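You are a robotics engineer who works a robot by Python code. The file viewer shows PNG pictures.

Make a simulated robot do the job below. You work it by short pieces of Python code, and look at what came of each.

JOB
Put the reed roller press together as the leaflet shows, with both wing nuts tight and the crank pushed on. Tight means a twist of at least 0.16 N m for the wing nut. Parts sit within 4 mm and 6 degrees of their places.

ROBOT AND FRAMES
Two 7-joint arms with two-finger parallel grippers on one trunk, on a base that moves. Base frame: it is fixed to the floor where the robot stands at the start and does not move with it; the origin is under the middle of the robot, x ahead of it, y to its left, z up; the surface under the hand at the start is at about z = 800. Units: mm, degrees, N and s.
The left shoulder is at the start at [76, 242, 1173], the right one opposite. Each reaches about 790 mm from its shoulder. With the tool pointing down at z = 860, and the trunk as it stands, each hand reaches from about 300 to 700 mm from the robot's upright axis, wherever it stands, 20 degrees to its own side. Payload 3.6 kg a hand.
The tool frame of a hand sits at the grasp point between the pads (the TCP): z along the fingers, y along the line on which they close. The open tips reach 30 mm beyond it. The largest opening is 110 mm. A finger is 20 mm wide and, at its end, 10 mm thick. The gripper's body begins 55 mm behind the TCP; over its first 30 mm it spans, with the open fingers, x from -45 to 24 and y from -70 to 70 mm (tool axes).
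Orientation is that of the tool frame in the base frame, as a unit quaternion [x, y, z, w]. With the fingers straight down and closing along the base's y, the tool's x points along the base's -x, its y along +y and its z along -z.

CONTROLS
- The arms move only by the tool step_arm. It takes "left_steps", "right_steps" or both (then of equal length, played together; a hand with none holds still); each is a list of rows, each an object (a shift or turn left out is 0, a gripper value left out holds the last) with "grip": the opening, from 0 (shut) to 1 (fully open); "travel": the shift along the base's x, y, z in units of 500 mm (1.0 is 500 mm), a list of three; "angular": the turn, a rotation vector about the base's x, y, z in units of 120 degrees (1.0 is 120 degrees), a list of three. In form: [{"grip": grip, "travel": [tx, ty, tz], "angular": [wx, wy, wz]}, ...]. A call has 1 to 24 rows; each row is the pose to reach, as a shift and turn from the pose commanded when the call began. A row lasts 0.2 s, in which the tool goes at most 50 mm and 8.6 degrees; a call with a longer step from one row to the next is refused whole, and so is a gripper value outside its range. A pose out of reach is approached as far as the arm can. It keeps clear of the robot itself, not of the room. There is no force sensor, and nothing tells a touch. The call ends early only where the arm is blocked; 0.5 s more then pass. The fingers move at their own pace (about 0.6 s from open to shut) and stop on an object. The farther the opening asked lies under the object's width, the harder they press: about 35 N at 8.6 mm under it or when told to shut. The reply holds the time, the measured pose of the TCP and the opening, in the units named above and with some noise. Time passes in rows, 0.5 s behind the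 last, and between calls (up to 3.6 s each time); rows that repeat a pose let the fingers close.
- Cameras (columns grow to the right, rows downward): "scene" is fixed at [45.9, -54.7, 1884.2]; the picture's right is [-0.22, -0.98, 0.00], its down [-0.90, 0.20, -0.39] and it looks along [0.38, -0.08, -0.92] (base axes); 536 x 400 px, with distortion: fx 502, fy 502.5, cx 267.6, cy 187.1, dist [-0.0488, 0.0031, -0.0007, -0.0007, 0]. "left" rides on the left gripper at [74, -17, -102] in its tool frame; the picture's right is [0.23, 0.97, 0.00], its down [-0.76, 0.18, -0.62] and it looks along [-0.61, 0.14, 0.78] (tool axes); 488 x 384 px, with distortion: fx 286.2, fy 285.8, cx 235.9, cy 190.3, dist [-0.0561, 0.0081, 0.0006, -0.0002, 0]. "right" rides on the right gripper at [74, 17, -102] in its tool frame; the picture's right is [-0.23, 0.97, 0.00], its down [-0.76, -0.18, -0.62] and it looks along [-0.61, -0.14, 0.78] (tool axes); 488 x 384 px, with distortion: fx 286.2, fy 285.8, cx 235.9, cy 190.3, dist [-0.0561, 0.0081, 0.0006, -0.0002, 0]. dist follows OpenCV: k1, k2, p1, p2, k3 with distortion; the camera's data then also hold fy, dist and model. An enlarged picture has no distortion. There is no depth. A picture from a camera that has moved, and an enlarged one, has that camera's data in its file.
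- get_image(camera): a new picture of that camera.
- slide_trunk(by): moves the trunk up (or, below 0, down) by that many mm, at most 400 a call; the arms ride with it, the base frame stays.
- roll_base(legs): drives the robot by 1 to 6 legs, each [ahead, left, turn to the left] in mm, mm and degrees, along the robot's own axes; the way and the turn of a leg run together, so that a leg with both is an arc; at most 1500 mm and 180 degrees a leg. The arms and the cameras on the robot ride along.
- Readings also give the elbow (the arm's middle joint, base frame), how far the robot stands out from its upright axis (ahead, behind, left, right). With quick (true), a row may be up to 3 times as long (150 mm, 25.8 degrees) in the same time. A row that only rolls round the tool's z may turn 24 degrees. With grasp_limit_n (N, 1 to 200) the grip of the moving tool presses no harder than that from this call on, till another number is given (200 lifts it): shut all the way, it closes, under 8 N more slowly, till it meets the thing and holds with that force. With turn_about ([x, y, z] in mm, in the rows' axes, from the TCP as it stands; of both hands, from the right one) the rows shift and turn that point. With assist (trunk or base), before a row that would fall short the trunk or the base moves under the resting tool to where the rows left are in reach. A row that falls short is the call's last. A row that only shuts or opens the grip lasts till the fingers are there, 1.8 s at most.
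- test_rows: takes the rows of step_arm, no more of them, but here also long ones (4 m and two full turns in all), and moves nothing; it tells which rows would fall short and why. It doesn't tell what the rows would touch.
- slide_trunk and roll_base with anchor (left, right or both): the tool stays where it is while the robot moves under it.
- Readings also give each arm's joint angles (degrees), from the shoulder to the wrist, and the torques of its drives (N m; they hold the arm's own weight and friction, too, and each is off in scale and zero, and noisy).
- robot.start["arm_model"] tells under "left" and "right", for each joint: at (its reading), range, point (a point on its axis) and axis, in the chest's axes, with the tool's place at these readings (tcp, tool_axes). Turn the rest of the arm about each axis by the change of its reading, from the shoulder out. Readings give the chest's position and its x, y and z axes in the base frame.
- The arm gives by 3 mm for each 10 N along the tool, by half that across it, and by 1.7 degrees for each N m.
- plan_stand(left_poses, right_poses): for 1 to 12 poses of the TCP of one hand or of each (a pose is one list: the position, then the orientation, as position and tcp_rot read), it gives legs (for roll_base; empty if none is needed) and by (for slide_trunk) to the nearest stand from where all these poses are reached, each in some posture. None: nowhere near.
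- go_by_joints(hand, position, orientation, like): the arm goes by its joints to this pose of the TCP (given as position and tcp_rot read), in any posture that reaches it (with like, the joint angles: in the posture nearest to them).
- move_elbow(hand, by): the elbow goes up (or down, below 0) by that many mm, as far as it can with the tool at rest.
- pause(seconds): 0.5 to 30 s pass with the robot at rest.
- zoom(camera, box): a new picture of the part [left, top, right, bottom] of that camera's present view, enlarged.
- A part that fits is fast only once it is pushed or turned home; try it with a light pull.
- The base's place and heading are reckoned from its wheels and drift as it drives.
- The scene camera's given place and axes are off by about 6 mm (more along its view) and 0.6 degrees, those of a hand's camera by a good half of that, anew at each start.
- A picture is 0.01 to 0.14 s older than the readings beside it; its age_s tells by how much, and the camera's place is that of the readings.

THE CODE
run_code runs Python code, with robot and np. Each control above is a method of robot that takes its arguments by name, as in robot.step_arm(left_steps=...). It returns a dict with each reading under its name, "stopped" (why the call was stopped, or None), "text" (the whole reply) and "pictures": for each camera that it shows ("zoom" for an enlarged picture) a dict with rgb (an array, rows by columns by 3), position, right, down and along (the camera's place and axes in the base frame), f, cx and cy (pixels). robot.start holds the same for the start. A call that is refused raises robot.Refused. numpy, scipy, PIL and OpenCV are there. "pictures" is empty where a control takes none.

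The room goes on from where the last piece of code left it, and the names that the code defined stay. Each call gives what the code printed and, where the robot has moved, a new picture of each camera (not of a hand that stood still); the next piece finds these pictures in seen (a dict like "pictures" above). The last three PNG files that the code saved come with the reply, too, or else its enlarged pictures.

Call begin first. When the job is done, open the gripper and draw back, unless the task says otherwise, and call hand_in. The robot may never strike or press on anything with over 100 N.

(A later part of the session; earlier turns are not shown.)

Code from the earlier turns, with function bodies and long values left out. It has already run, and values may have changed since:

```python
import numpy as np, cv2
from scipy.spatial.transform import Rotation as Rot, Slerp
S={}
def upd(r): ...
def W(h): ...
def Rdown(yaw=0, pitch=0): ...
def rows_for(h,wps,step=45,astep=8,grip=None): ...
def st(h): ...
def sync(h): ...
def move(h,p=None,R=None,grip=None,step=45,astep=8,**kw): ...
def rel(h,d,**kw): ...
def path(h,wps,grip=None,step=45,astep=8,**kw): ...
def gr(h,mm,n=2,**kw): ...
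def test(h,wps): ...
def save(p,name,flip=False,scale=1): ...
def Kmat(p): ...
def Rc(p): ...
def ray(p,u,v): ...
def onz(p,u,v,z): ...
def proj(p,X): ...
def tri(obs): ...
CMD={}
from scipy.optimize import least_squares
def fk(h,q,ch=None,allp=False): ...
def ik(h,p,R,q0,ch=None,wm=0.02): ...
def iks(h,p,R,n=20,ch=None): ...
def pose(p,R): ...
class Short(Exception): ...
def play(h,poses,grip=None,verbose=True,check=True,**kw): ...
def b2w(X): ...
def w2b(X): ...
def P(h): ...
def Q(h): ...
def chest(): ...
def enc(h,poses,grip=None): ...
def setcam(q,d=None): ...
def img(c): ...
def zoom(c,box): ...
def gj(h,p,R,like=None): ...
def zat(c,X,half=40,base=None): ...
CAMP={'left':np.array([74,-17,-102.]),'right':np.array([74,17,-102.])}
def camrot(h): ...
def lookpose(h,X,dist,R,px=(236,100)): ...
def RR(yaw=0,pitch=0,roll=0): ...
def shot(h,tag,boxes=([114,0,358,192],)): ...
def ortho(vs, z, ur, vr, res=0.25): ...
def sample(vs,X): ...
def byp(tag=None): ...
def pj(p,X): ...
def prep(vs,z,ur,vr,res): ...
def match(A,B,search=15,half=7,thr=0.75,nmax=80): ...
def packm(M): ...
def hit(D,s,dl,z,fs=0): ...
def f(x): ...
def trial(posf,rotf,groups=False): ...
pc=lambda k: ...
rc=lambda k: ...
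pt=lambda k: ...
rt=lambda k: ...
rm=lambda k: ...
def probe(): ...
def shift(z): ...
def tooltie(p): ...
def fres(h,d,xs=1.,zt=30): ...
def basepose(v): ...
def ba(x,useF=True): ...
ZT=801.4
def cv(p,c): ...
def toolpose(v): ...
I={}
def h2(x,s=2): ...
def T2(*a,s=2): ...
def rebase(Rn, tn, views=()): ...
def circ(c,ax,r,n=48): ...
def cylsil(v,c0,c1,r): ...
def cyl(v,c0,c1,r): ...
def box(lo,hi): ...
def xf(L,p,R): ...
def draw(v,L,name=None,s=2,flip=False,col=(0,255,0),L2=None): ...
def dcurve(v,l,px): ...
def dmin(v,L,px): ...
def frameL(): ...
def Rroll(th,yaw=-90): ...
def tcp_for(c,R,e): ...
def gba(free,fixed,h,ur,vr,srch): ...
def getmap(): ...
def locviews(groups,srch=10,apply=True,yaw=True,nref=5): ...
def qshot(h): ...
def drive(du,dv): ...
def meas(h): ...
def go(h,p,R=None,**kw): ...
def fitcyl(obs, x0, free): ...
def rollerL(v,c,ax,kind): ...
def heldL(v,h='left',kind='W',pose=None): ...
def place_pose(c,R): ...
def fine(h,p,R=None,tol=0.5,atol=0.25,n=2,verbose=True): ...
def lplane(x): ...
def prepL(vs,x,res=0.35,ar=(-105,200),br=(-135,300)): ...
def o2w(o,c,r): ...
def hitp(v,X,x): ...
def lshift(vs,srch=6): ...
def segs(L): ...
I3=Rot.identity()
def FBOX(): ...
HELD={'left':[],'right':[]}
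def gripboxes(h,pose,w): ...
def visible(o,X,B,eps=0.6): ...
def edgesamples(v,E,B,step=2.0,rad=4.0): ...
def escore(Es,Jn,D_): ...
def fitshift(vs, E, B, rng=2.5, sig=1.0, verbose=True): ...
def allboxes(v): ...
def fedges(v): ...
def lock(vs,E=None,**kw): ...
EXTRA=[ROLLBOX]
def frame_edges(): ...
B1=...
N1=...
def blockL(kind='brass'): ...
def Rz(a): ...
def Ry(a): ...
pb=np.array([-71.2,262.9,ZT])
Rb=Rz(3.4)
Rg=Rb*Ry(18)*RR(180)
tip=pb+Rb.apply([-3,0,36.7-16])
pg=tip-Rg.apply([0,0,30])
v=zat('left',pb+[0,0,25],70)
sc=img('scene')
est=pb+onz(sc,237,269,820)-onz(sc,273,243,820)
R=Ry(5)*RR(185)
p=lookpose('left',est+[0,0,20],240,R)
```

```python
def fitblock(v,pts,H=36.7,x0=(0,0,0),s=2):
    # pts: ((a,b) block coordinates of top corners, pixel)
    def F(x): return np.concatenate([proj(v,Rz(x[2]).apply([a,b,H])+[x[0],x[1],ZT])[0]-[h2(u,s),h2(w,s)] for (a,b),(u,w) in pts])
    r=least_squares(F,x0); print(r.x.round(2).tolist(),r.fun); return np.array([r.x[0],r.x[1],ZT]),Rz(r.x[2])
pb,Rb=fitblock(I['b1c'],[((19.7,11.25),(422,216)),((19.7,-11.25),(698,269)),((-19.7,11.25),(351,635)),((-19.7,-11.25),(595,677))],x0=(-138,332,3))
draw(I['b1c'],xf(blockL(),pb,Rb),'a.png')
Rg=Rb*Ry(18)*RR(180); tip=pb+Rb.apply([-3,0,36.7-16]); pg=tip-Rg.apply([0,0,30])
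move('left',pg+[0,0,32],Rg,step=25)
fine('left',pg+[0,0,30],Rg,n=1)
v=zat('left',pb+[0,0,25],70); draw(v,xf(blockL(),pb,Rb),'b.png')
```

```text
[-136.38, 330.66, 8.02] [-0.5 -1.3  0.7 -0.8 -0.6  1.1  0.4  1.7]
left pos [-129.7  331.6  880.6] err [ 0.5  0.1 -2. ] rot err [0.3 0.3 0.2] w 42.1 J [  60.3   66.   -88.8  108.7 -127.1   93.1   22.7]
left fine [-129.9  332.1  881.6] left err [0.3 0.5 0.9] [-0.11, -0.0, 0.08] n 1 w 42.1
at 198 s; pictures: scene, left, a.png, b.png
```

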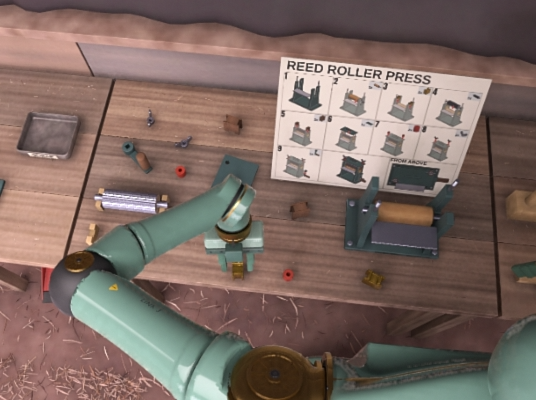

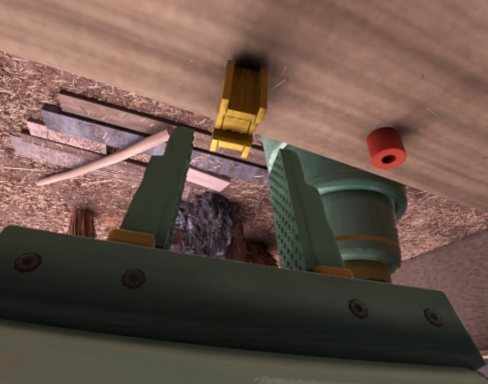

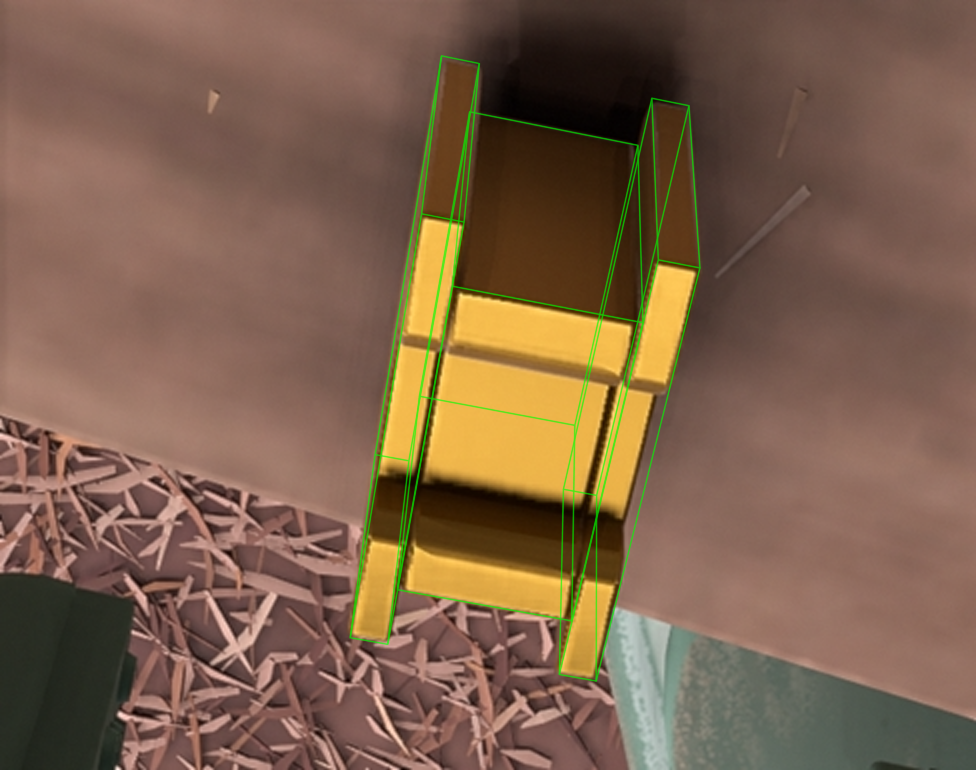

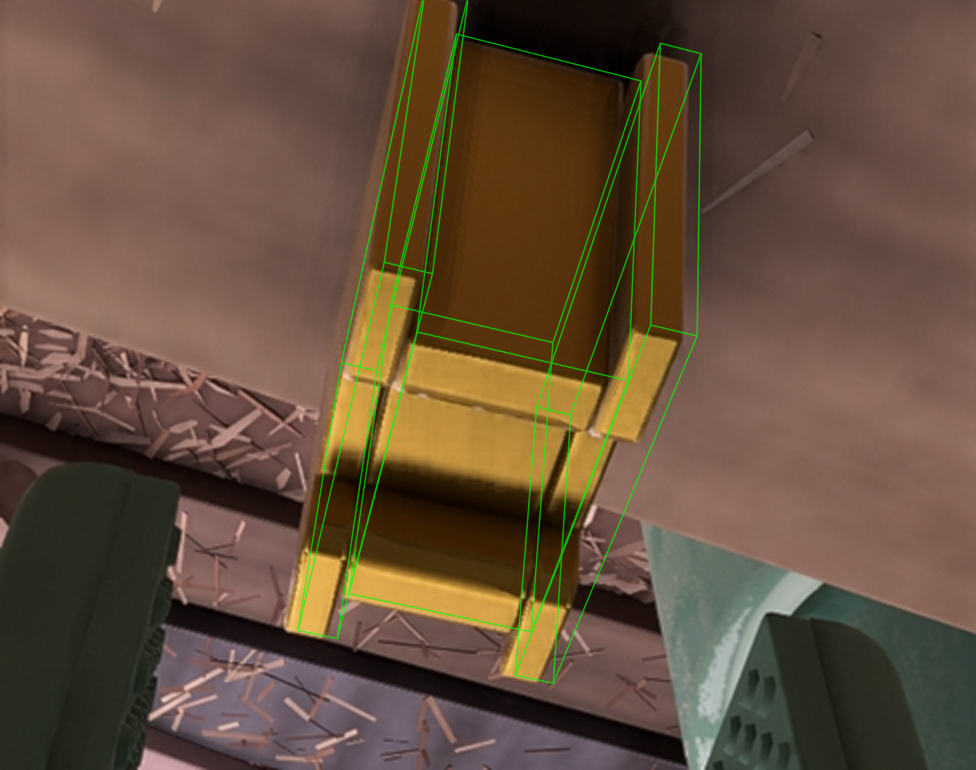

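```python
pg=pg+Rb.apply([0,1.0,0])
move('left',pg,Rg,step=12,verbose=False); fine('left',pg,Rg,n=1)
gr('left',0,n=4); pm,Rm=meas('left')
H_={'p':Rm.inv().apply(pb-pm),'R':Ry(0)*(Rg.inv()*Rb)}; H_['p'][1]=0; print(H_['p'])
rel('left',[0,0,50],step=15); upd(robot.pause(seconds=0.5))
v=tooltie(zoom('left',[170,50,310,200])); I['t1']=v; draw(v,xf(blockL(),H_['p'],H_['R']),'a.png')
```

```text
left fine [-131.9  332.1  850.6] left err [-1.6 -0.4 -0.1] [-0.19, -0.02, 0.14] n 1 w 42.1
left pos [-132.9  331.   849.7] err [-1.  -1.2 -0.9] rot err [ 0.2 -0.3 -0.5] w 22.7 J [  56.7   63.8  -89.1  104.8 -127.5   88.2   23.1]
[10.7  0.  47.7]
left pos [-131.3  329.3  899.6] err [ 0.5 -2.8 -1. ] rot err [ 0.2 -0.3 -0.5] w 22.7 J [  61.5   67.9  -87.6  112.1 -127.    95.2   22.6]
at 204 s; pictures: scene, left, a.png
```

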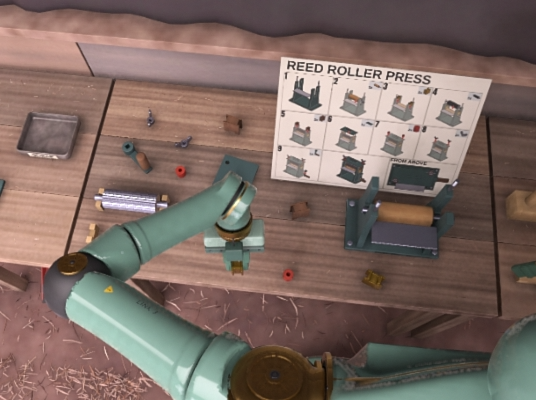

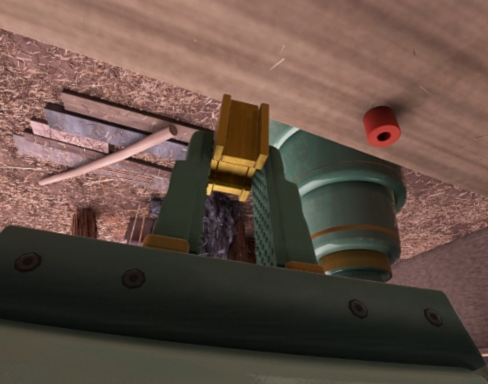

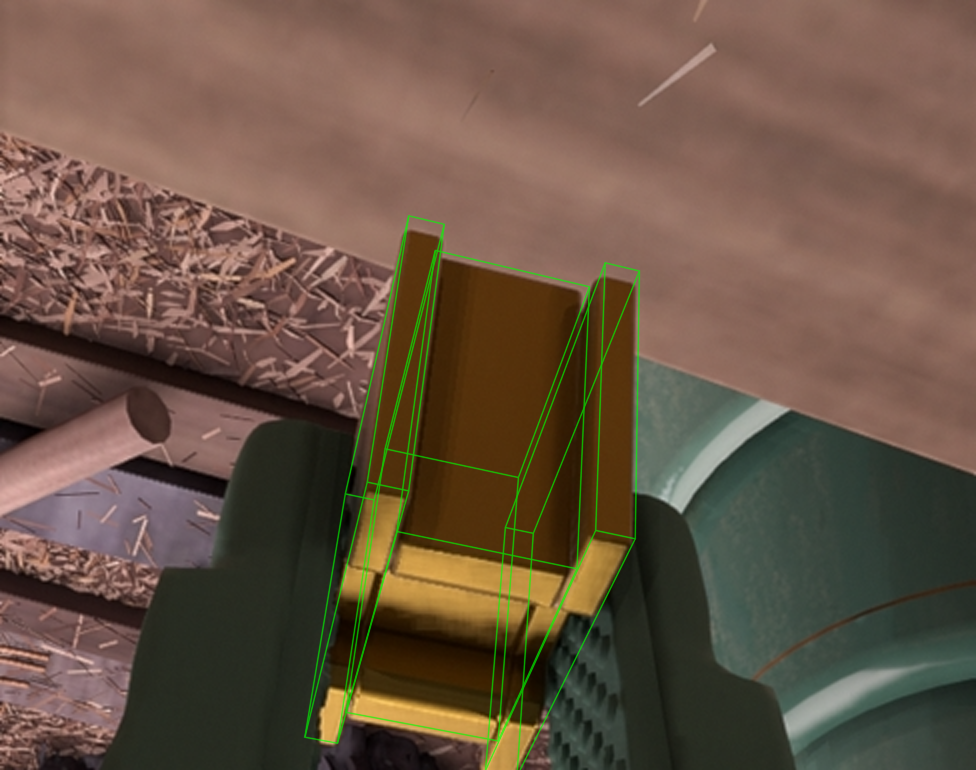

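```python
H_['p']+=[-0.4,0,-0.3]
def toolfor(p,R,Hh=None):
    Hh=Hh or H_; Rt=R*Hh['R'].inv(); return np.array(p,float)-Rt.apply(Hh['p']),Rt
def partpose(pose,Hh=None):
    Hh=Hh or H_; return pose[0]+pose[1].apply(Hh['p']),pose[1]*Hh['R']
def setheld(h,L,pad=1.):
    X=np.vstack(xf(L,H_['p'],H_['R'])); HELD[h]=[(X.min(0)-pad,X.max(0)+pad)]
def vmeas(h,box_=(120,0,370,197),**kw):
    upd(robot.pause(seconds=0.7)); v=zoom(h,box_); d=lock(v,**kw); return toolpose(v),v
def vfine(h,p,R,tol=0.35,n=3,box_=(120,0,370,197),ztol=1.0):
    for i in range(n+1):
        pose,v=vmeas(h,box_); CMD[h]=pose; pp,Rp_=partpose(pose); e=pp-p; a=np.degrees((Rp_*R.inv()).as_rotvec())
        print('  part',pp,'err',e.round(2).tolist(),a.round(2).tolist())
        if (np.abs(e[:2]).max()<tol and abs(e[2])<ztol and np.abs(a).max()<0.5) or i==n: break
        play(h,rows_for(h,[toolfor(p,R)]),verbose=False)
    return pose,v
setheld('left',blockL())
path('left',[toolfor([-100,300,1030],I3),toolfor([0,140,1045],I3),toolfor([0,72.5,1040],I3)],step=35)
fine('left',*toolfor([0,72.5,1030],I3),n=1)
move('left',*toolfor([0,72.5,992],I3),step=12,verbose=False)
pose,v=vfine('left',np.array([0,72.5,990]),I3)
draw(v,frameL(),'a.png',L2=xf(blockL(),*partpose(pose)))
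```

```text
left pos [   3.4   67.5 1087.7] err [-1.5 -5.  -0.6] rot err [ 0.2 -0.3 -0.2] w 22.7 J [  89.9   19.1  -84.2   84.5 -123.5  126.7   21.4]
left fine [   5.8   73.9 1078.2] left err [ 1.   1.4 -0.1] [0.17, 0.2, -0.24] n 1 w 22.7
edge fit n 119 shift [0.94, 1.19, 1.01] score 0.91 vs 0.25
  part [ -0.8  73.  992.9] err [-0.79, 0.51, 2.87] [-0.25, -0.23, 0.36]
edge fit n 119 shift [0.69, 1.0, 1.5] score 0.89 vs 0.28
  part [ -0.   72.4 989.9] err [-0.04, -0.11, -0.08] [0.22, -0.22, -0.32]
at 213 s; pictures: scene, left, a.png
```

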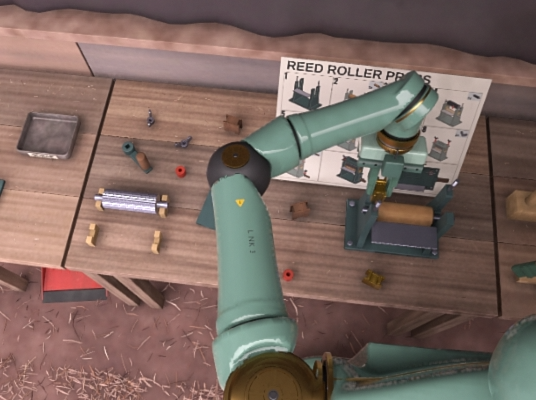

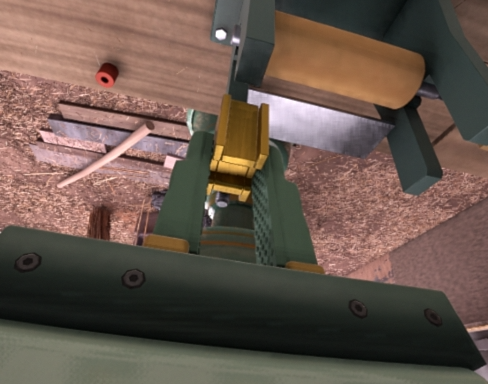

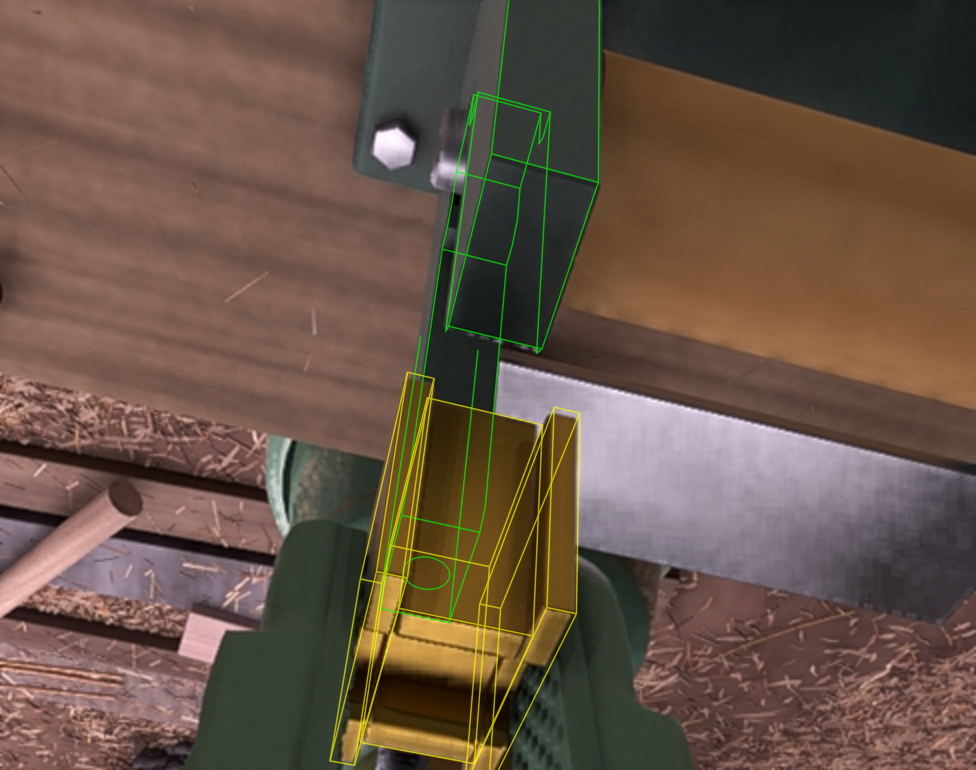

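```python
def descend(h,dzs,lag=2.2,axis=(0,0,-1),step=4):
    axis=np.array(axis,float); upd(robot.pause(seconds=0.5)); p0,R0=meas(h); c0=CMD[h][0].copy(); t0=np.array(S[h+'_joint torques']); tot=0
    for dz in dzs:
        tot+=dz; move(h,c0+axis*tot,step=step if dz<9 else 7,verbose=False); upd(robot.pause(seconds=0.5)); p,R=meas(h)
        e=p-p0-axis*tot; print('  d %.1f'%tot,'err',e,'rot',np.degrees((R*R0.inv()).as_rotvec()),'dT',np.array(S[h+'_joint torques'])-t0,'w',W(h))
        if -e@axis>lag: print('  blocked'); return False
    return True
ok=descend('left',[6,4,4,4,6])
pose,v=vmeas('left'); print(partpose(pose)[0]); draw(v,frameL(),'a.png',L2=xf(blockL(),*partpose(pose)))
```

```text
d 6.0 err [ 0.1 -0.4  0.3] rot [-0.1  0.   0.1] dT [ 0.7  0.1  0.2 -0.  -0.   0.   0. ] w 22.7
  d 10.0 err [ 0.6 -1.  -0.2] rot [-0.  0.  0.] dT [ 0.3  0.2  0.3 -0.   0.  -0.1  0.1] w 22.7
  d 14.0 err [ 0.6 -0.   0.8] rot [0. 0. 0.] dT [0.4 0.3 0.4 0.5 0.1 0.  0. ] w 22.7
  d 18.0 err [ 1.6 -0.3  3.7] rot [-0.1  0.5  0.3] dT [-3.7 -0.2 -2.4 -0.2 -0.4 -0.8 -0.1] w 22.7
  blocked
edge fit n 110 shift [1.37, 0.5, 1.61] score 0.91 vs 0.65
[  0.5  72.6 975.5]
at 219 s; pictures: scene, left, a.png
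```

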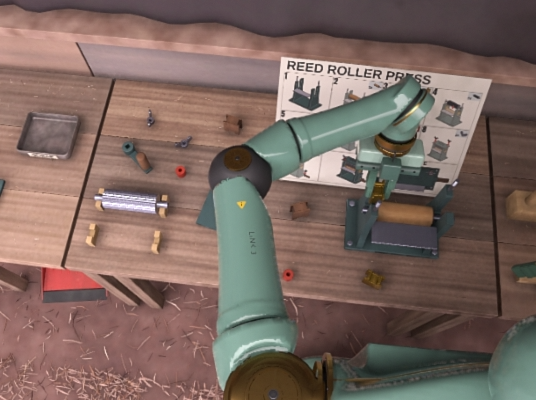

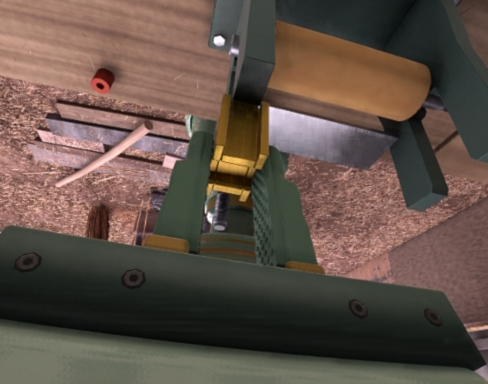

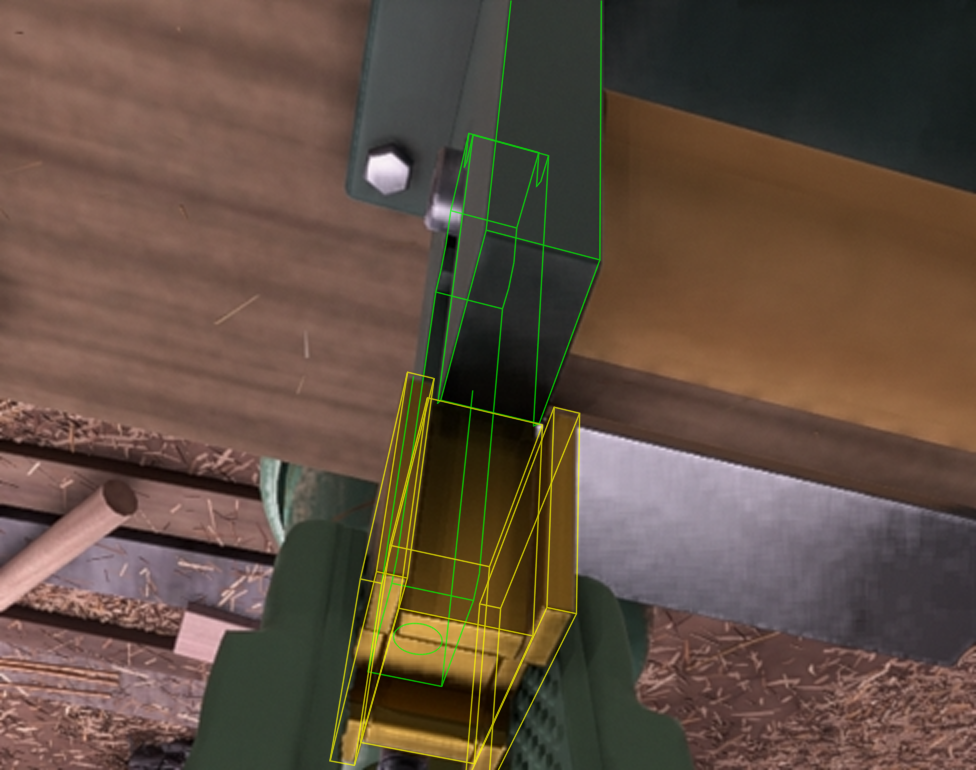

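```python
rel('left',[0,0,3.5],verbose=False); upd(robot.pause(seconds=0.7))
pose,v=vmeas('left'); print(partpose(pose)[0])
R=RR(75,15);p=lookpose('right',[0,72,985],300,R,px=(236,120));print(p)
try: test('right',[(p,R)])
except Exception as e: print(e)
v=zat('right',[0,72,985],41); save(v,'a.png',flip=True,scale=2)
```

```text
edge fit n 110 shift [0.86, 0.37, 0.95] score 0.84 vs 0.67
[  1.1  72.5 976.4]
[ -34.4  -13.  1137. ]
right hand would fall short: row 1 (row 1: joint 7 at its end (1 is at the shoulder); short by 89.0 mm and 14.0 degrees; another posture of the arm reaches the last pose; with assist the robot looks for a place from which the rows are in reach)
at 220 s; pictures: scene, a.png
```

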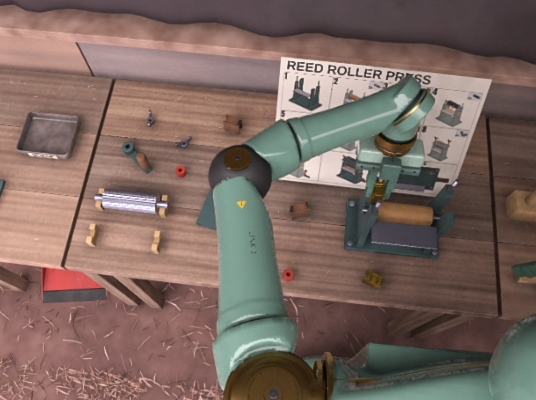

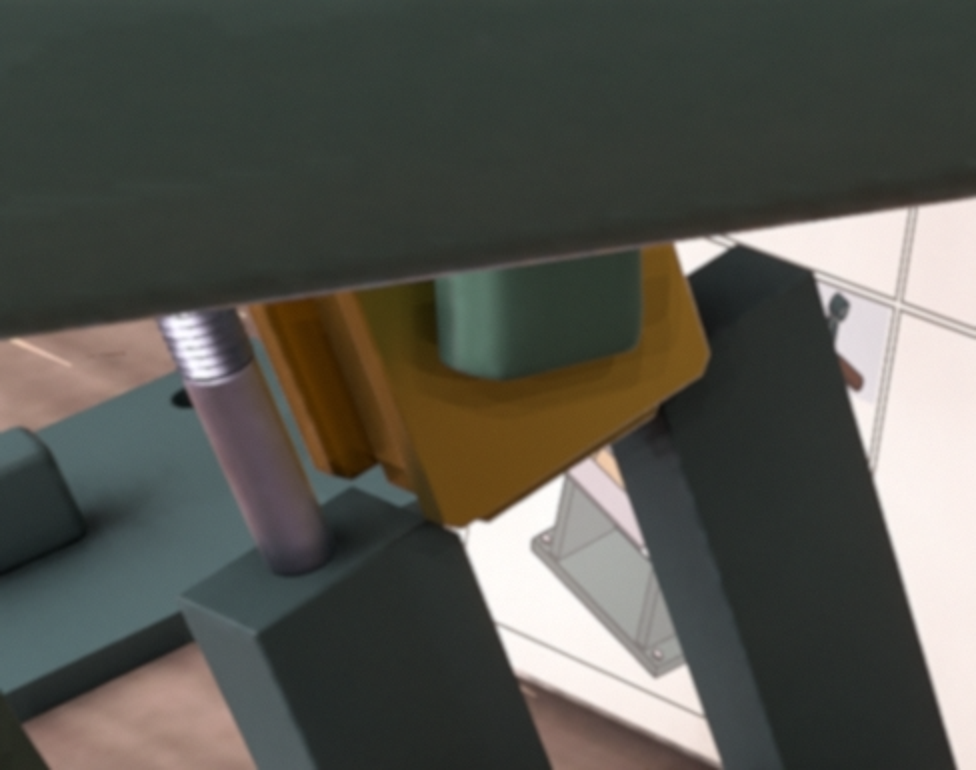

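```python
vb=zat('right',[0,0,960],90); d=lock(vb); v['p0']=vb['p0'].copy(); setcam(v); I['s1']=v
pp=partpose(pose)
draw(v,frameL(),'a.png',flip=True,L2=xf(blockL(),*pp))
```

```text
edge fit n 422 shift [0.5, -1.63, -0.12] score 0.85 vs 0.32
at 220 s; pictures: a.png
```

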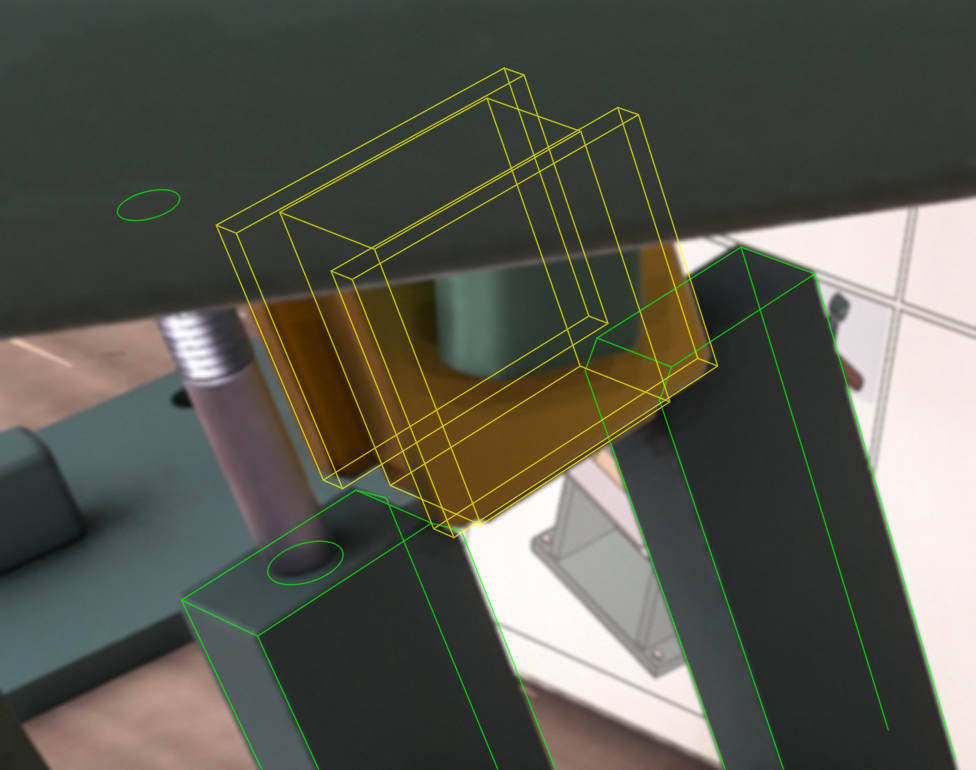

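```python
CMD['left']=pose
pose,v=vfine('left',np.array([-0.2,72.5,978.5]),I3,n=2,tol=0.3)
ok=descend('left',[3,3,3,4])
pose,v=vmeas('left'); print(partpose(pose)[0])
```

```text
edge fit n 110 shift [0.86, 0.31, 0.95] score 0.85 vs 0.68
  part [  1.1  72.6 976.4] err [1.29, 0.08, -2.13] [0.03, 0.21, -0.1]
edge fit n 109 shift [1.44, 0.69, 0.76] score 0.90 vs 0.43
  part [ -1.2  72.1 976.6] err [-0.97, -0.35, -1.88] [-0.02, 0.16, -0.12]
edge fit n 110 shift [1.74, 0.56, 0.49] score 0.91 vs 0.53
  part [ -0.4  72.2 978.6] err [-0.18, -0.34, 0.14] [0.14, -0.33, -0.16]
  d 3.0 err [-0.7  1.6  2.2] rot [-0.1 -0.1 -0. ] dT [-0.9  1.1 -0.6  0.1 -0.3 -0.1 -0.1] w 22.7
  blocked
edge fit n 110 shift [0.88, 1.19, 1.45] score 0.91 vs 0.19
[ -0.1  73.2 976.8]
at 226 s; pictures: scene, 628_zoom.png, 631_zoom.png, 638_zoom.png
```

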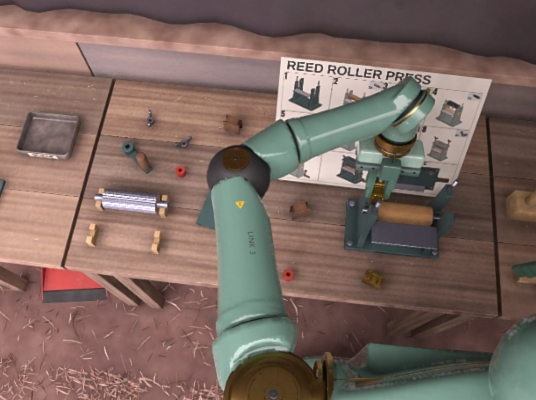

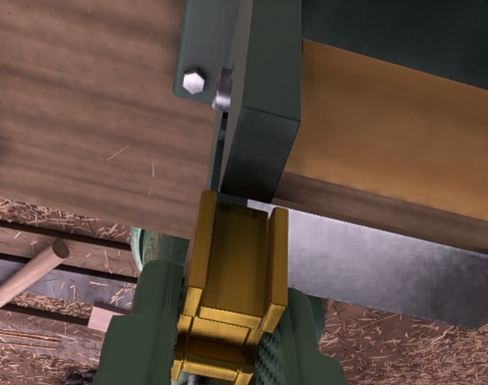

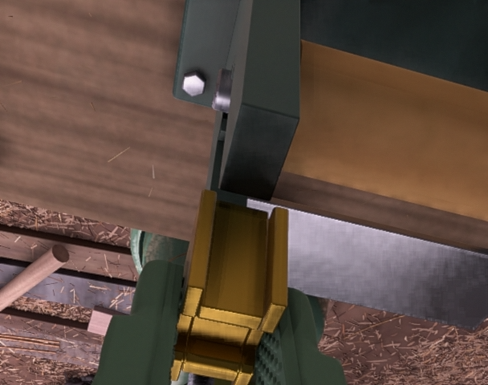

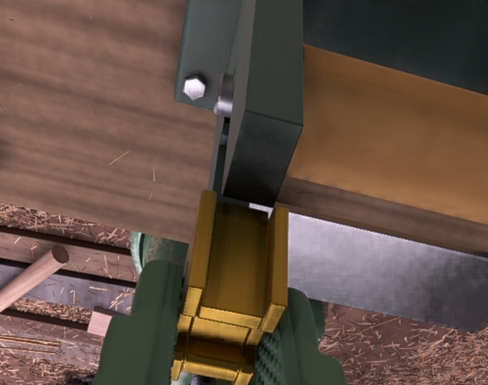

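```python
def vdescend(h,xy,zs,R=I3,lag=4.0,gain=0.7,box_=(120,0,370,197),anchor=True):
    pose,v=vmeas(h,box_,verbose=False); pp,Rp_=partpose(pose); t0=np.array(S[h+'_joint torques'])
    if anchor: vdescend.z=pp[2]
    for z in zs:
        d=np.r_[(np.array(xy)-pp[:2])*gain,z-vdescend.z]; vdescend.z=z
        move(h,CMD[h][0]+d,step=5,verbose=False)
        pose,v=vmeas(h,box_,verbose=False); pp,Rp_=partpose(pose)
        print('  z %.1f'%z,'part',pp,'rot',np.degrees((Rp_*R.inv()).as_rotvec()),'dT',np.array(S[h+'_joint torques'])-t0)
        if pp[2]-z>lag: print('  blocked'); break
    return pose,v
pose,v=vdescend('left',(-0.1,72.4),[976,974,972,969,965])
draw(v,frameL(),'a.png',L2=xf(blockL(),*partpose(pose)))
```

```text
z 976.0 part [ -0.3  73.1 976.3] rot [ 0.2 -0.5 -0.2] dT [-0.6 -1.2  0.2  0.   0.3  0.1 -0. ]
  z 974.0 part [  0.1  72.2 973.1] rot [ 0.1 -0.1 -0.1] dT [ 1.7 -0.2  1.3 -0.   0.1 -0.1 -0. ]
  z 972.0 part [ -0.3  72.  972. ] rot [ 0.1 -0.2 -0.2] dT [ 0.4 -0.7  1.   0.1  0.1 -0.1 -0. ]
  z 969.0 part [ -0.6  71.7 968.6] rot [ 0.1 -0.3 -0.2] dT [ 1.2 -0.2  1.  -0.3  0.1 -0.1  0. ]
  z 965.0 part [ -0.4  72.4 964.7] rot [ 0.1 -0.3 -0.2] dT [ 1.2 -0.8  1.1 -0.3  0.  -0.2 -0.1]
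at 233 s; pictures: scene, left, a.png
```

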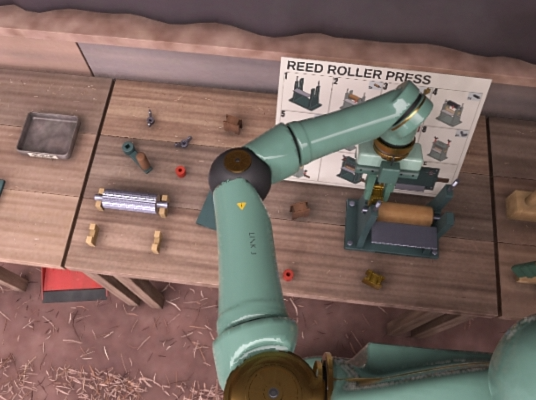

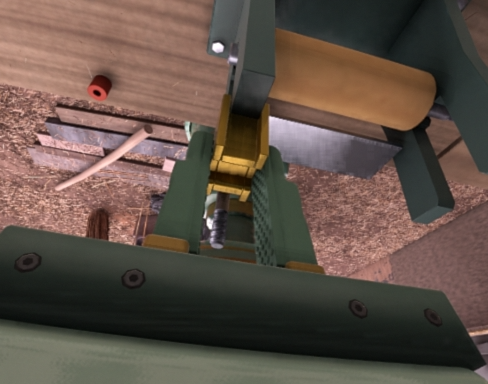

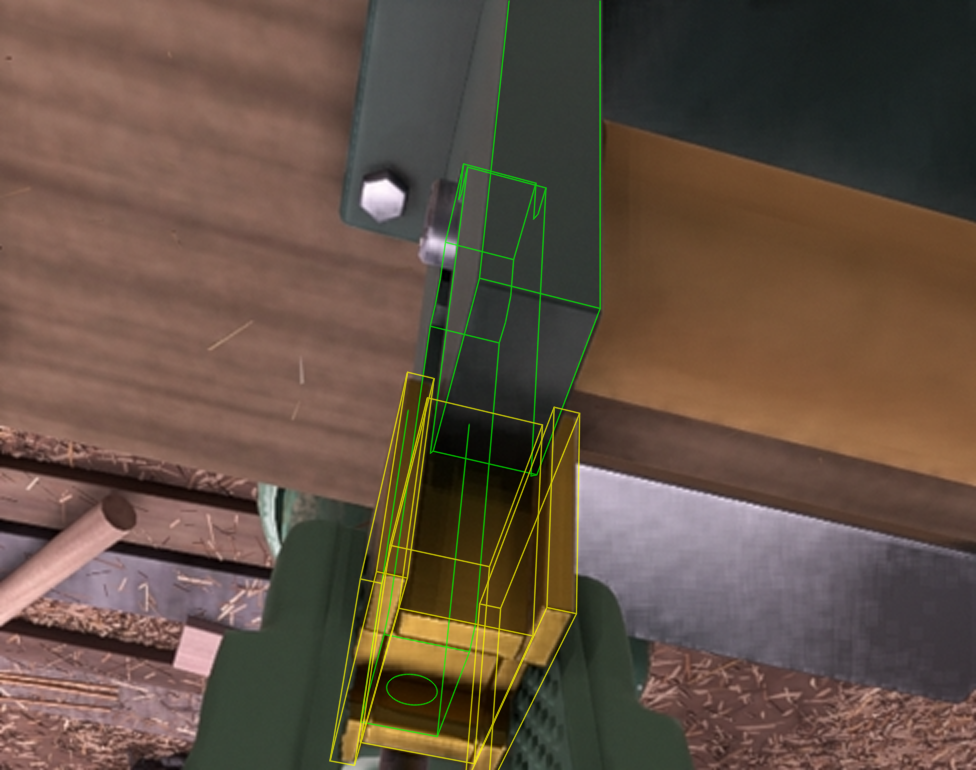

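```python
pose,v=vdescend('left',(-0.2,72.4),[957,947,937,927,919,913,910,907],gain=0.5,box_=(120,30,400,250),anchor=False,lag=3)
draw(v,frameL(),'a.png',L2=xf(blockL(),*partpose(pose)))
v=zat('right',[0,72,930],41); save(v,'b.png',flip=True,scale=2)
```

```text
z 957.0 part [  0.3  72.2 958.2] rot [ 0.1 -0.3 -0.1] dT [-0.6  0.1 -0.3  0.3  0.3  0.3  0. ]
  z 947.0 part [ -0.1  72.4 948.2] rot [ 0.1 -0.3 -0.1] dT [-0.4 -0.2 -0.7  0.2  0.2  0.3 -0. ]
  z 937.0 part [ -1.2  71.8 936.6] rot [ 0.1 -0.3 -0.1] dT [-0.5 -0.3 -0.4  0.4  0.3  0.4  0. ]
  z 927.0 part [  0.1  72.6 928.4] rot [ 0.  -0.3 -0.2] dT [-0.3 -0.1 -0.2  0.2  0.2  0.3  0. ]
  z 919.0 part [  0.3  72.6 919.8] rot [-0.1 -0.1 -0.1] dT [-0.9  1.2 -1.3  0.2 -0.2  0.3 -0. ]
  z 913.0 part [  0.2  72.6 913.6] rot [ 0.2 -0.3 -0.2] dT [-0.4 -0.1 -0.9  0.5  0.2  0.3 -0.1]
  z 910.0 part [ -0.2  72.4 910.6] rot [ 0.2 -0.3 -0.2] dT [-0.6 -0.3 -0.6  0.4  0.3  0.3  0. ]
  z 907.0 part [ -1.5  72.2 909.4] rot [ 0.2 -0.1 -0.2] dT [-2.3 -0.5 -2.5  0.  -0.1 -0.3  0.1]
at 246 s; pictures: scene, left, a.png, b.png
```

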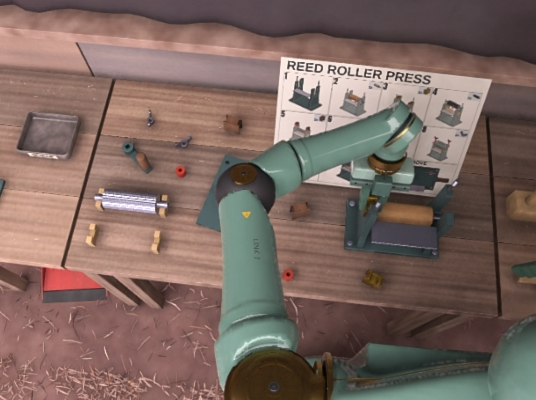

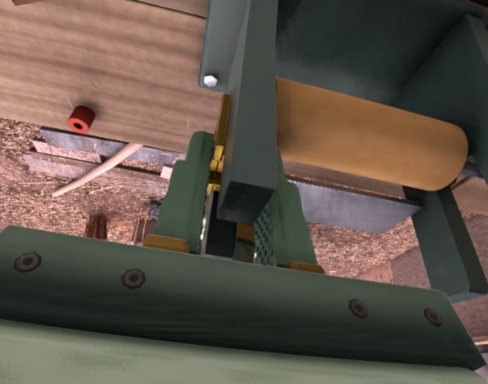

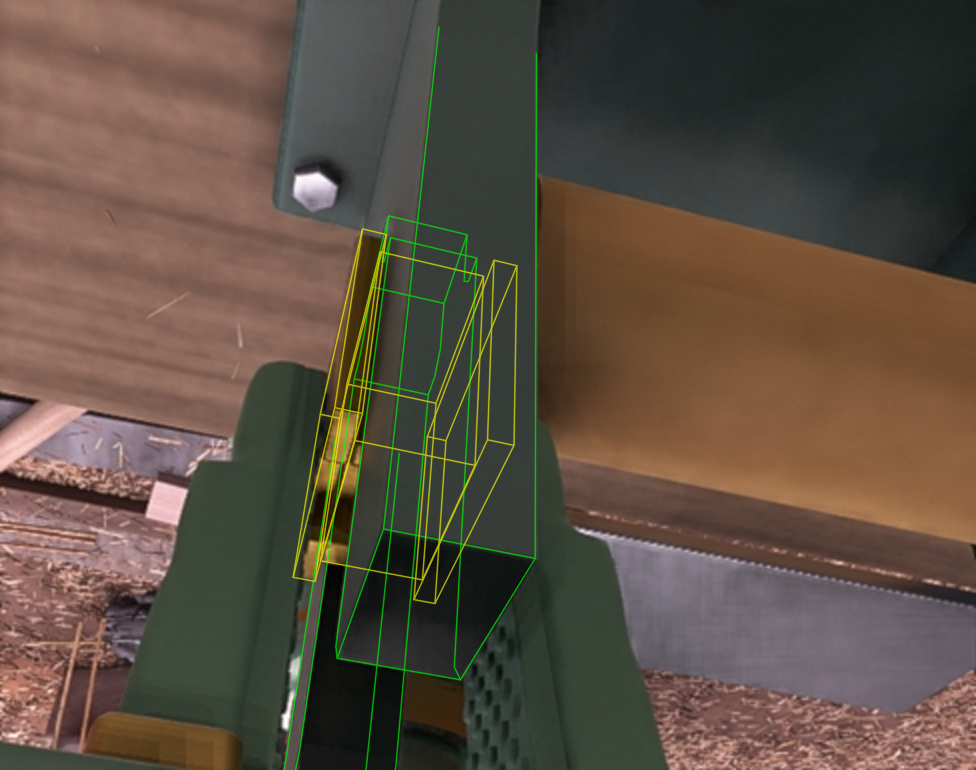

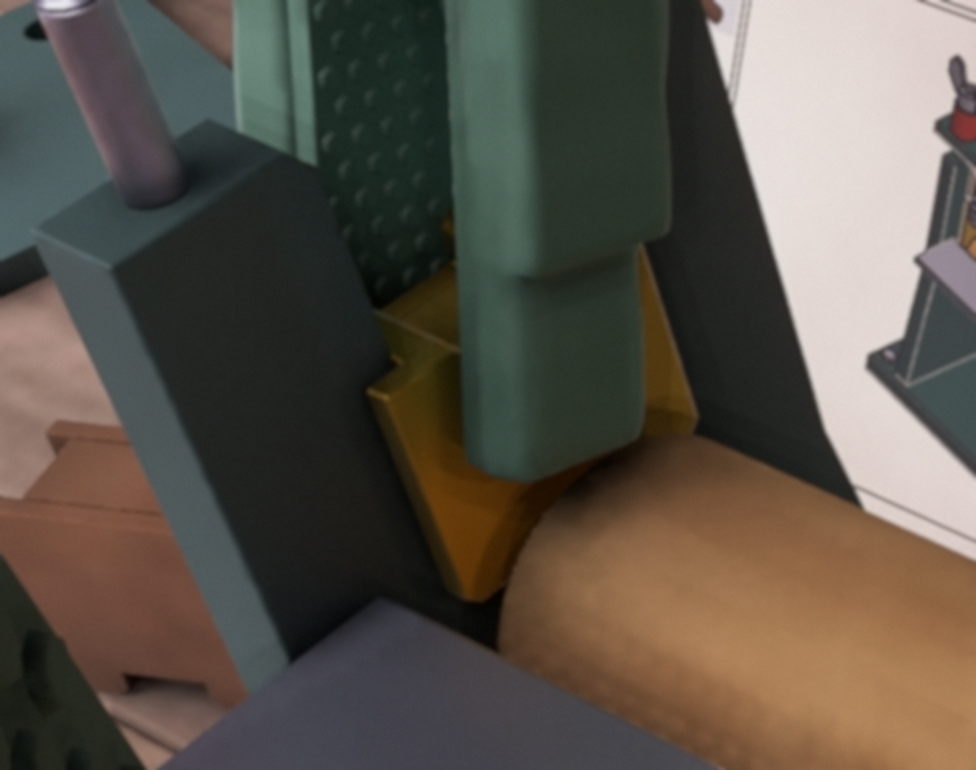

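```python
rel('left',[0,0,1.5],verbose=False); gr('left',34,n=3,verbose=False)
rel('left',[0,0,30],step=10,verbose=False); rel('left',[0,0,100],step=30)
HELD['left']=[]
EXTRA.append((np.array([0,72.5,908.7]),I3,np.array([-20,-11.5,0]),np.array([20,11.5,37])))
R=Ry(-5)*RR(-130);p=lookpose('left',[-121,52,820],380,R);print(p)
move('left',[p[0],p[1],max(p[2],1085)],R,grip=1.0); upd(robot.pause(seconds=0.8))
I['b2a']=zat('left',[-121,52,820],41); save(I['b2a'],'a.png',scale=2)
v=zat('left',[0,72,940],50); lock(v); draw(v,frameL(),'b.png',L2=xf(blockL(),np.array([0,72.5,908.7]),I3))
```

```text
left pos [   6.1   70.8 1087.7] err [ 2.3 -1.3  1.8] rot err [-0.1  0.1 -0. ] w 34.0 J [  90.5   19.5  -84.7   84.2 -122.7  126.1   21.1]
[-116.3  105.2 1074.4]
left pos [-112.5  105.9 1087.6] err [3.8 0.7 2.6] rot err [-0.3 -0.1  0.4] w 109.7 J [  81.5   34.   -75.9  133.6 -144.7  128.7  100.3]
edge fit n 127 shift [0.25, 0.75, -0.25] score 0.82 vs 0.21
at 252 s; pictures: scene, left, a.png, b.png
```

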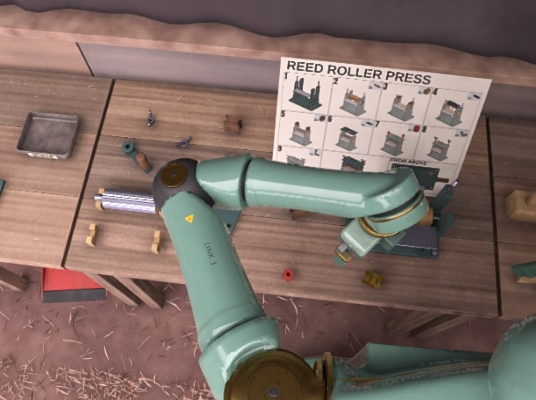

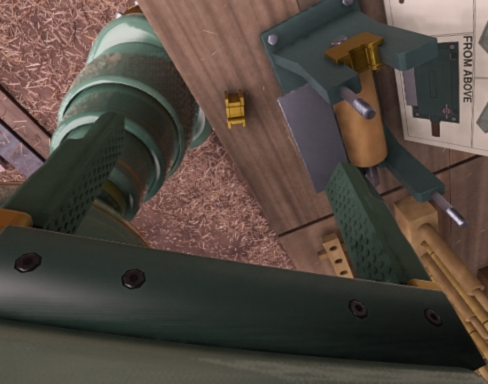

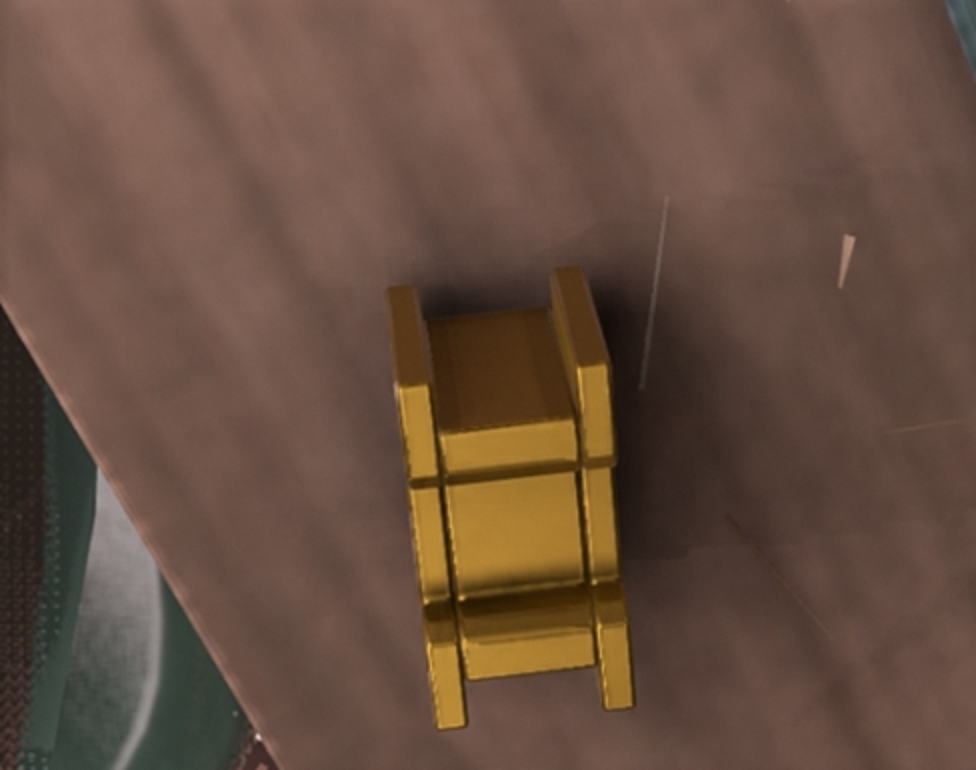

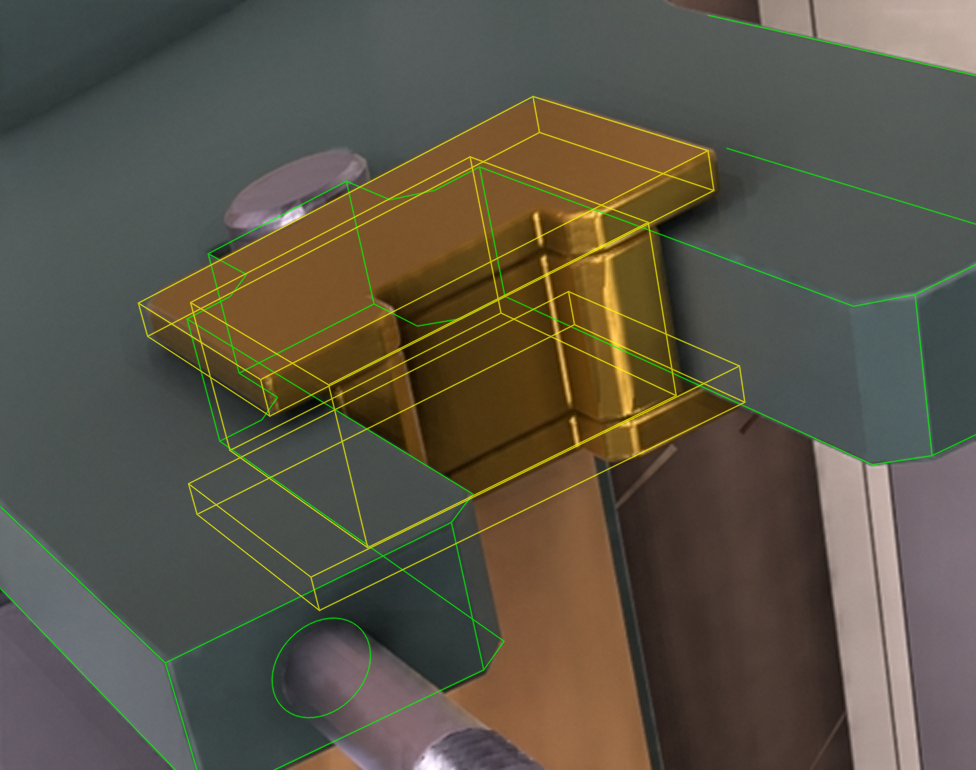

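```python
pb,Rb=fitblock(I['b2a'],[((19.7,11.25),(394,384)),((19.7,-11.25),(610,362)),((-19.7,11.25),(437,731)),((-19.7,-11.25),(636,709))],x0=(-121,52,70))
print('tray front',onz(I['k1'],h2(976-915),h2(770-160),919.5),onz(I['k1'],h2(976-667),h2(770-672),919.5))
def obb_dist(lo,hi,pose,boxes,n=9):
    g=np.stack(np.meshgrid(*[np.linspace(a,b,n*2) for a,b in zip(lo,hi)]),-1).reshape(-1,3);X=pose[1].apply(g)+pose[0];best=1e9
    for p,R,a,b in boxes:
        Y=R.inv().apply(X-p);best=min(best,np.linalg.norm(np.maximum(0,np.maximum(a-Y,Y-b)),axis=1).min())
    return best
def clear(h,pose,w=40,boxes=None):
    boxes=boxes or FBOX()+EXTRA+[(np.zeros(3),I3,np.array([-56,-105,800.]),np.array([56,105,818.]))]
    c=CAMP[h]
    parts={'rail':((-25,-70,-85),(25,70,-55)),'motor':((-45,-45,-125),(-20,45,-55)),'body':((-35,-72,-125),(35,72,-80)),'cam':(c-[18,18,22],c+[18,18,14]),'fing':((-10,w/2,-55),(10,w/2+14,30)),'fing2':((-10,-w/2-14,-55),(10,-w/2,30))}
    return {k:round(obb_dist(a,b,pose,boxes),1) for k,(a,b) in parts.items()}
for th in (-30,-18,18,30):
  for yw in (0,180):
    Rg=Rb*Ry(th)*RR(yw); tip=pb+Rb.apply([0,0,36.7-16]); print(th,yw,clear('left',(tip-Rg.apply([0,0,30]),Rg)))
print('ends')
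for th in (-25,25):
  for yw in (0,180):
    Rg=Rb*Rz(90)*Ry(th)*RR(yw); tip=pb+Rb.apply([0,0,36.7-16]); print(th,yw,Rg.apply([0,0,1]),clear('left',(tip-Rg.apply([0,0,30]),Rg),w=54))
```

```text
[-124.0, 40.62, 68.8] [ 1.4  0.9 -0.7 -0.5 -0.2  0.  -0.5 -0.6]
tray front [-73.  -65.  919.5] [-73.6  64.5 919.5]
-30 0 {'rail': np.float64(0.0), 'motor': np.float64(9.3), 'body': np.float64(1.3), 'cam': np.float64(59.9), 'fing': np.float64(82.3), 'fing2': np.float64(34.2)}
-30 180 {'rail': np.float64(0.0), 'motor': np.float64(35.3), 'body': np.float64(1.3), 'cam': np.float64(62.2), 'fing': np.float64(34.2), 'fing2': np.float64(82.3)}
-18 0 {'rail': np.float64(0.0), 'motor': np.float64(2.1), 'body': np.float64(2.1), 'cam': np.float64(49.8), 'fing': np.float64(75.4), 'fing2': np.float64(26.3)}
-18 180 {'rail': np.float64(0.0), 'motor': np.float64(26.5), 'body': np.float64(2.1), 'cam': np.float64(52.9), 'fing': np.float64(26.3), 'fing2': np.float64(75.4)}
18 0 {'rail': np.float64(0.0), 'motor': np.float64(7.3), 'body': np.float64(0.0), 'cam': np.float64(39.8), 'fing': np.float64(60.2), 'fing2': np.float64(15.6)}
18 180 {'rail': np.float64(0.0), 'motor': np.float64(4.3), 'body': np.float64(0.0), 'cam': np.float64(61.2), 'fing': np.float64(15.6), 'fing2': np.float64(60.2)}
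30 0 {'rail': np.float64(0.0), 'motor': np.float64(18.1), 'body': np.float64(0.0), 'cam': np.float64(35.5), 'fing': np.float64(60.2), 'fing2': np.float64(16.4)}
30 180 {'rail': np.float64(0.0), 'motor': np.float64(0.0), 'body': np.float64(0.0), 'cam': np.float64(74.9), 'fing': np.float64(16.4), 'fing2': np.float64(60.2)}
ends
-25 0 [-0.4  0.2 -0.9] {'rail': np.float64(0.0), 'motor': np.float64(13.2), 'body': np.float64(0.0), 'cam': np.float64(0.0), 'fing': np.float64(27.6), 'fing2': np.float64(16.1)}
-25 180 [-0.4  0.2 -0.9] {'rail': np.float64(0.0), 'motor': np.float64(0.0), 'body': np.float64(0.0), 'cam': np.float64(60.4), 'fing': np.float64(16.1), 'fing2': np.float64(27.6)}
25 0 [ 0.4 -0.2 -0.9] {'rail': np.float64(51.6), 'motor': np.float64(95.3), 'body': np.float64(55.3), 'cam': np.float64(39.0), 'fing': np.float64(69.8), 'fing2': np.float64(45.5)}
25 180 [ 0.4 -0.2 -0.9] {'rail': np.float64(51.6), 'motor': np.float64(33.0), 'body': np.float64(55.3), 'cam': np.float64(144.4), 'fing': np.float64(45.5), 'fing2': np.float64(69.8)}
at 252 s; pictures: none, as the robot has not moved
```

```python
upd(robot.pause(seconds=0.5)); I['k2']=img('right')
move('right',[-70,-310,1180],RR(20,5)); upd(robot.pause(seconds=0.7)); I['k3']=img('right')
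save(I['k2'],'a.png',scale=2);save(I['k3'],'b.png',scale=2)
```

```text
Traceback (most recent call last):
  File "code73", line 3, in <module>
    move('right',[-70,-310,1180],RR(20,5)); upd(robot.pause(seconds=0.7)); I['k3']=img('right')
    ~~~~^^^^^^^^^^^^^^^^^^^^^^^^^^^^^^^^^^
  File "code12", line 11, in play
    if 'would fall short' in t: raise Short(t)
                                ^^^^^^^^^^^^^^
Short: right hand would fall short: row 4 (row 4: joint 3, 7 at its end (1 is at the shoulder); short by 34.0 mm and 5.0 degrees; another posture of the arm reaches the last pose; with assist the robot looks for a place from which the rows are in reach)
at 253 s; pictures: scene
```

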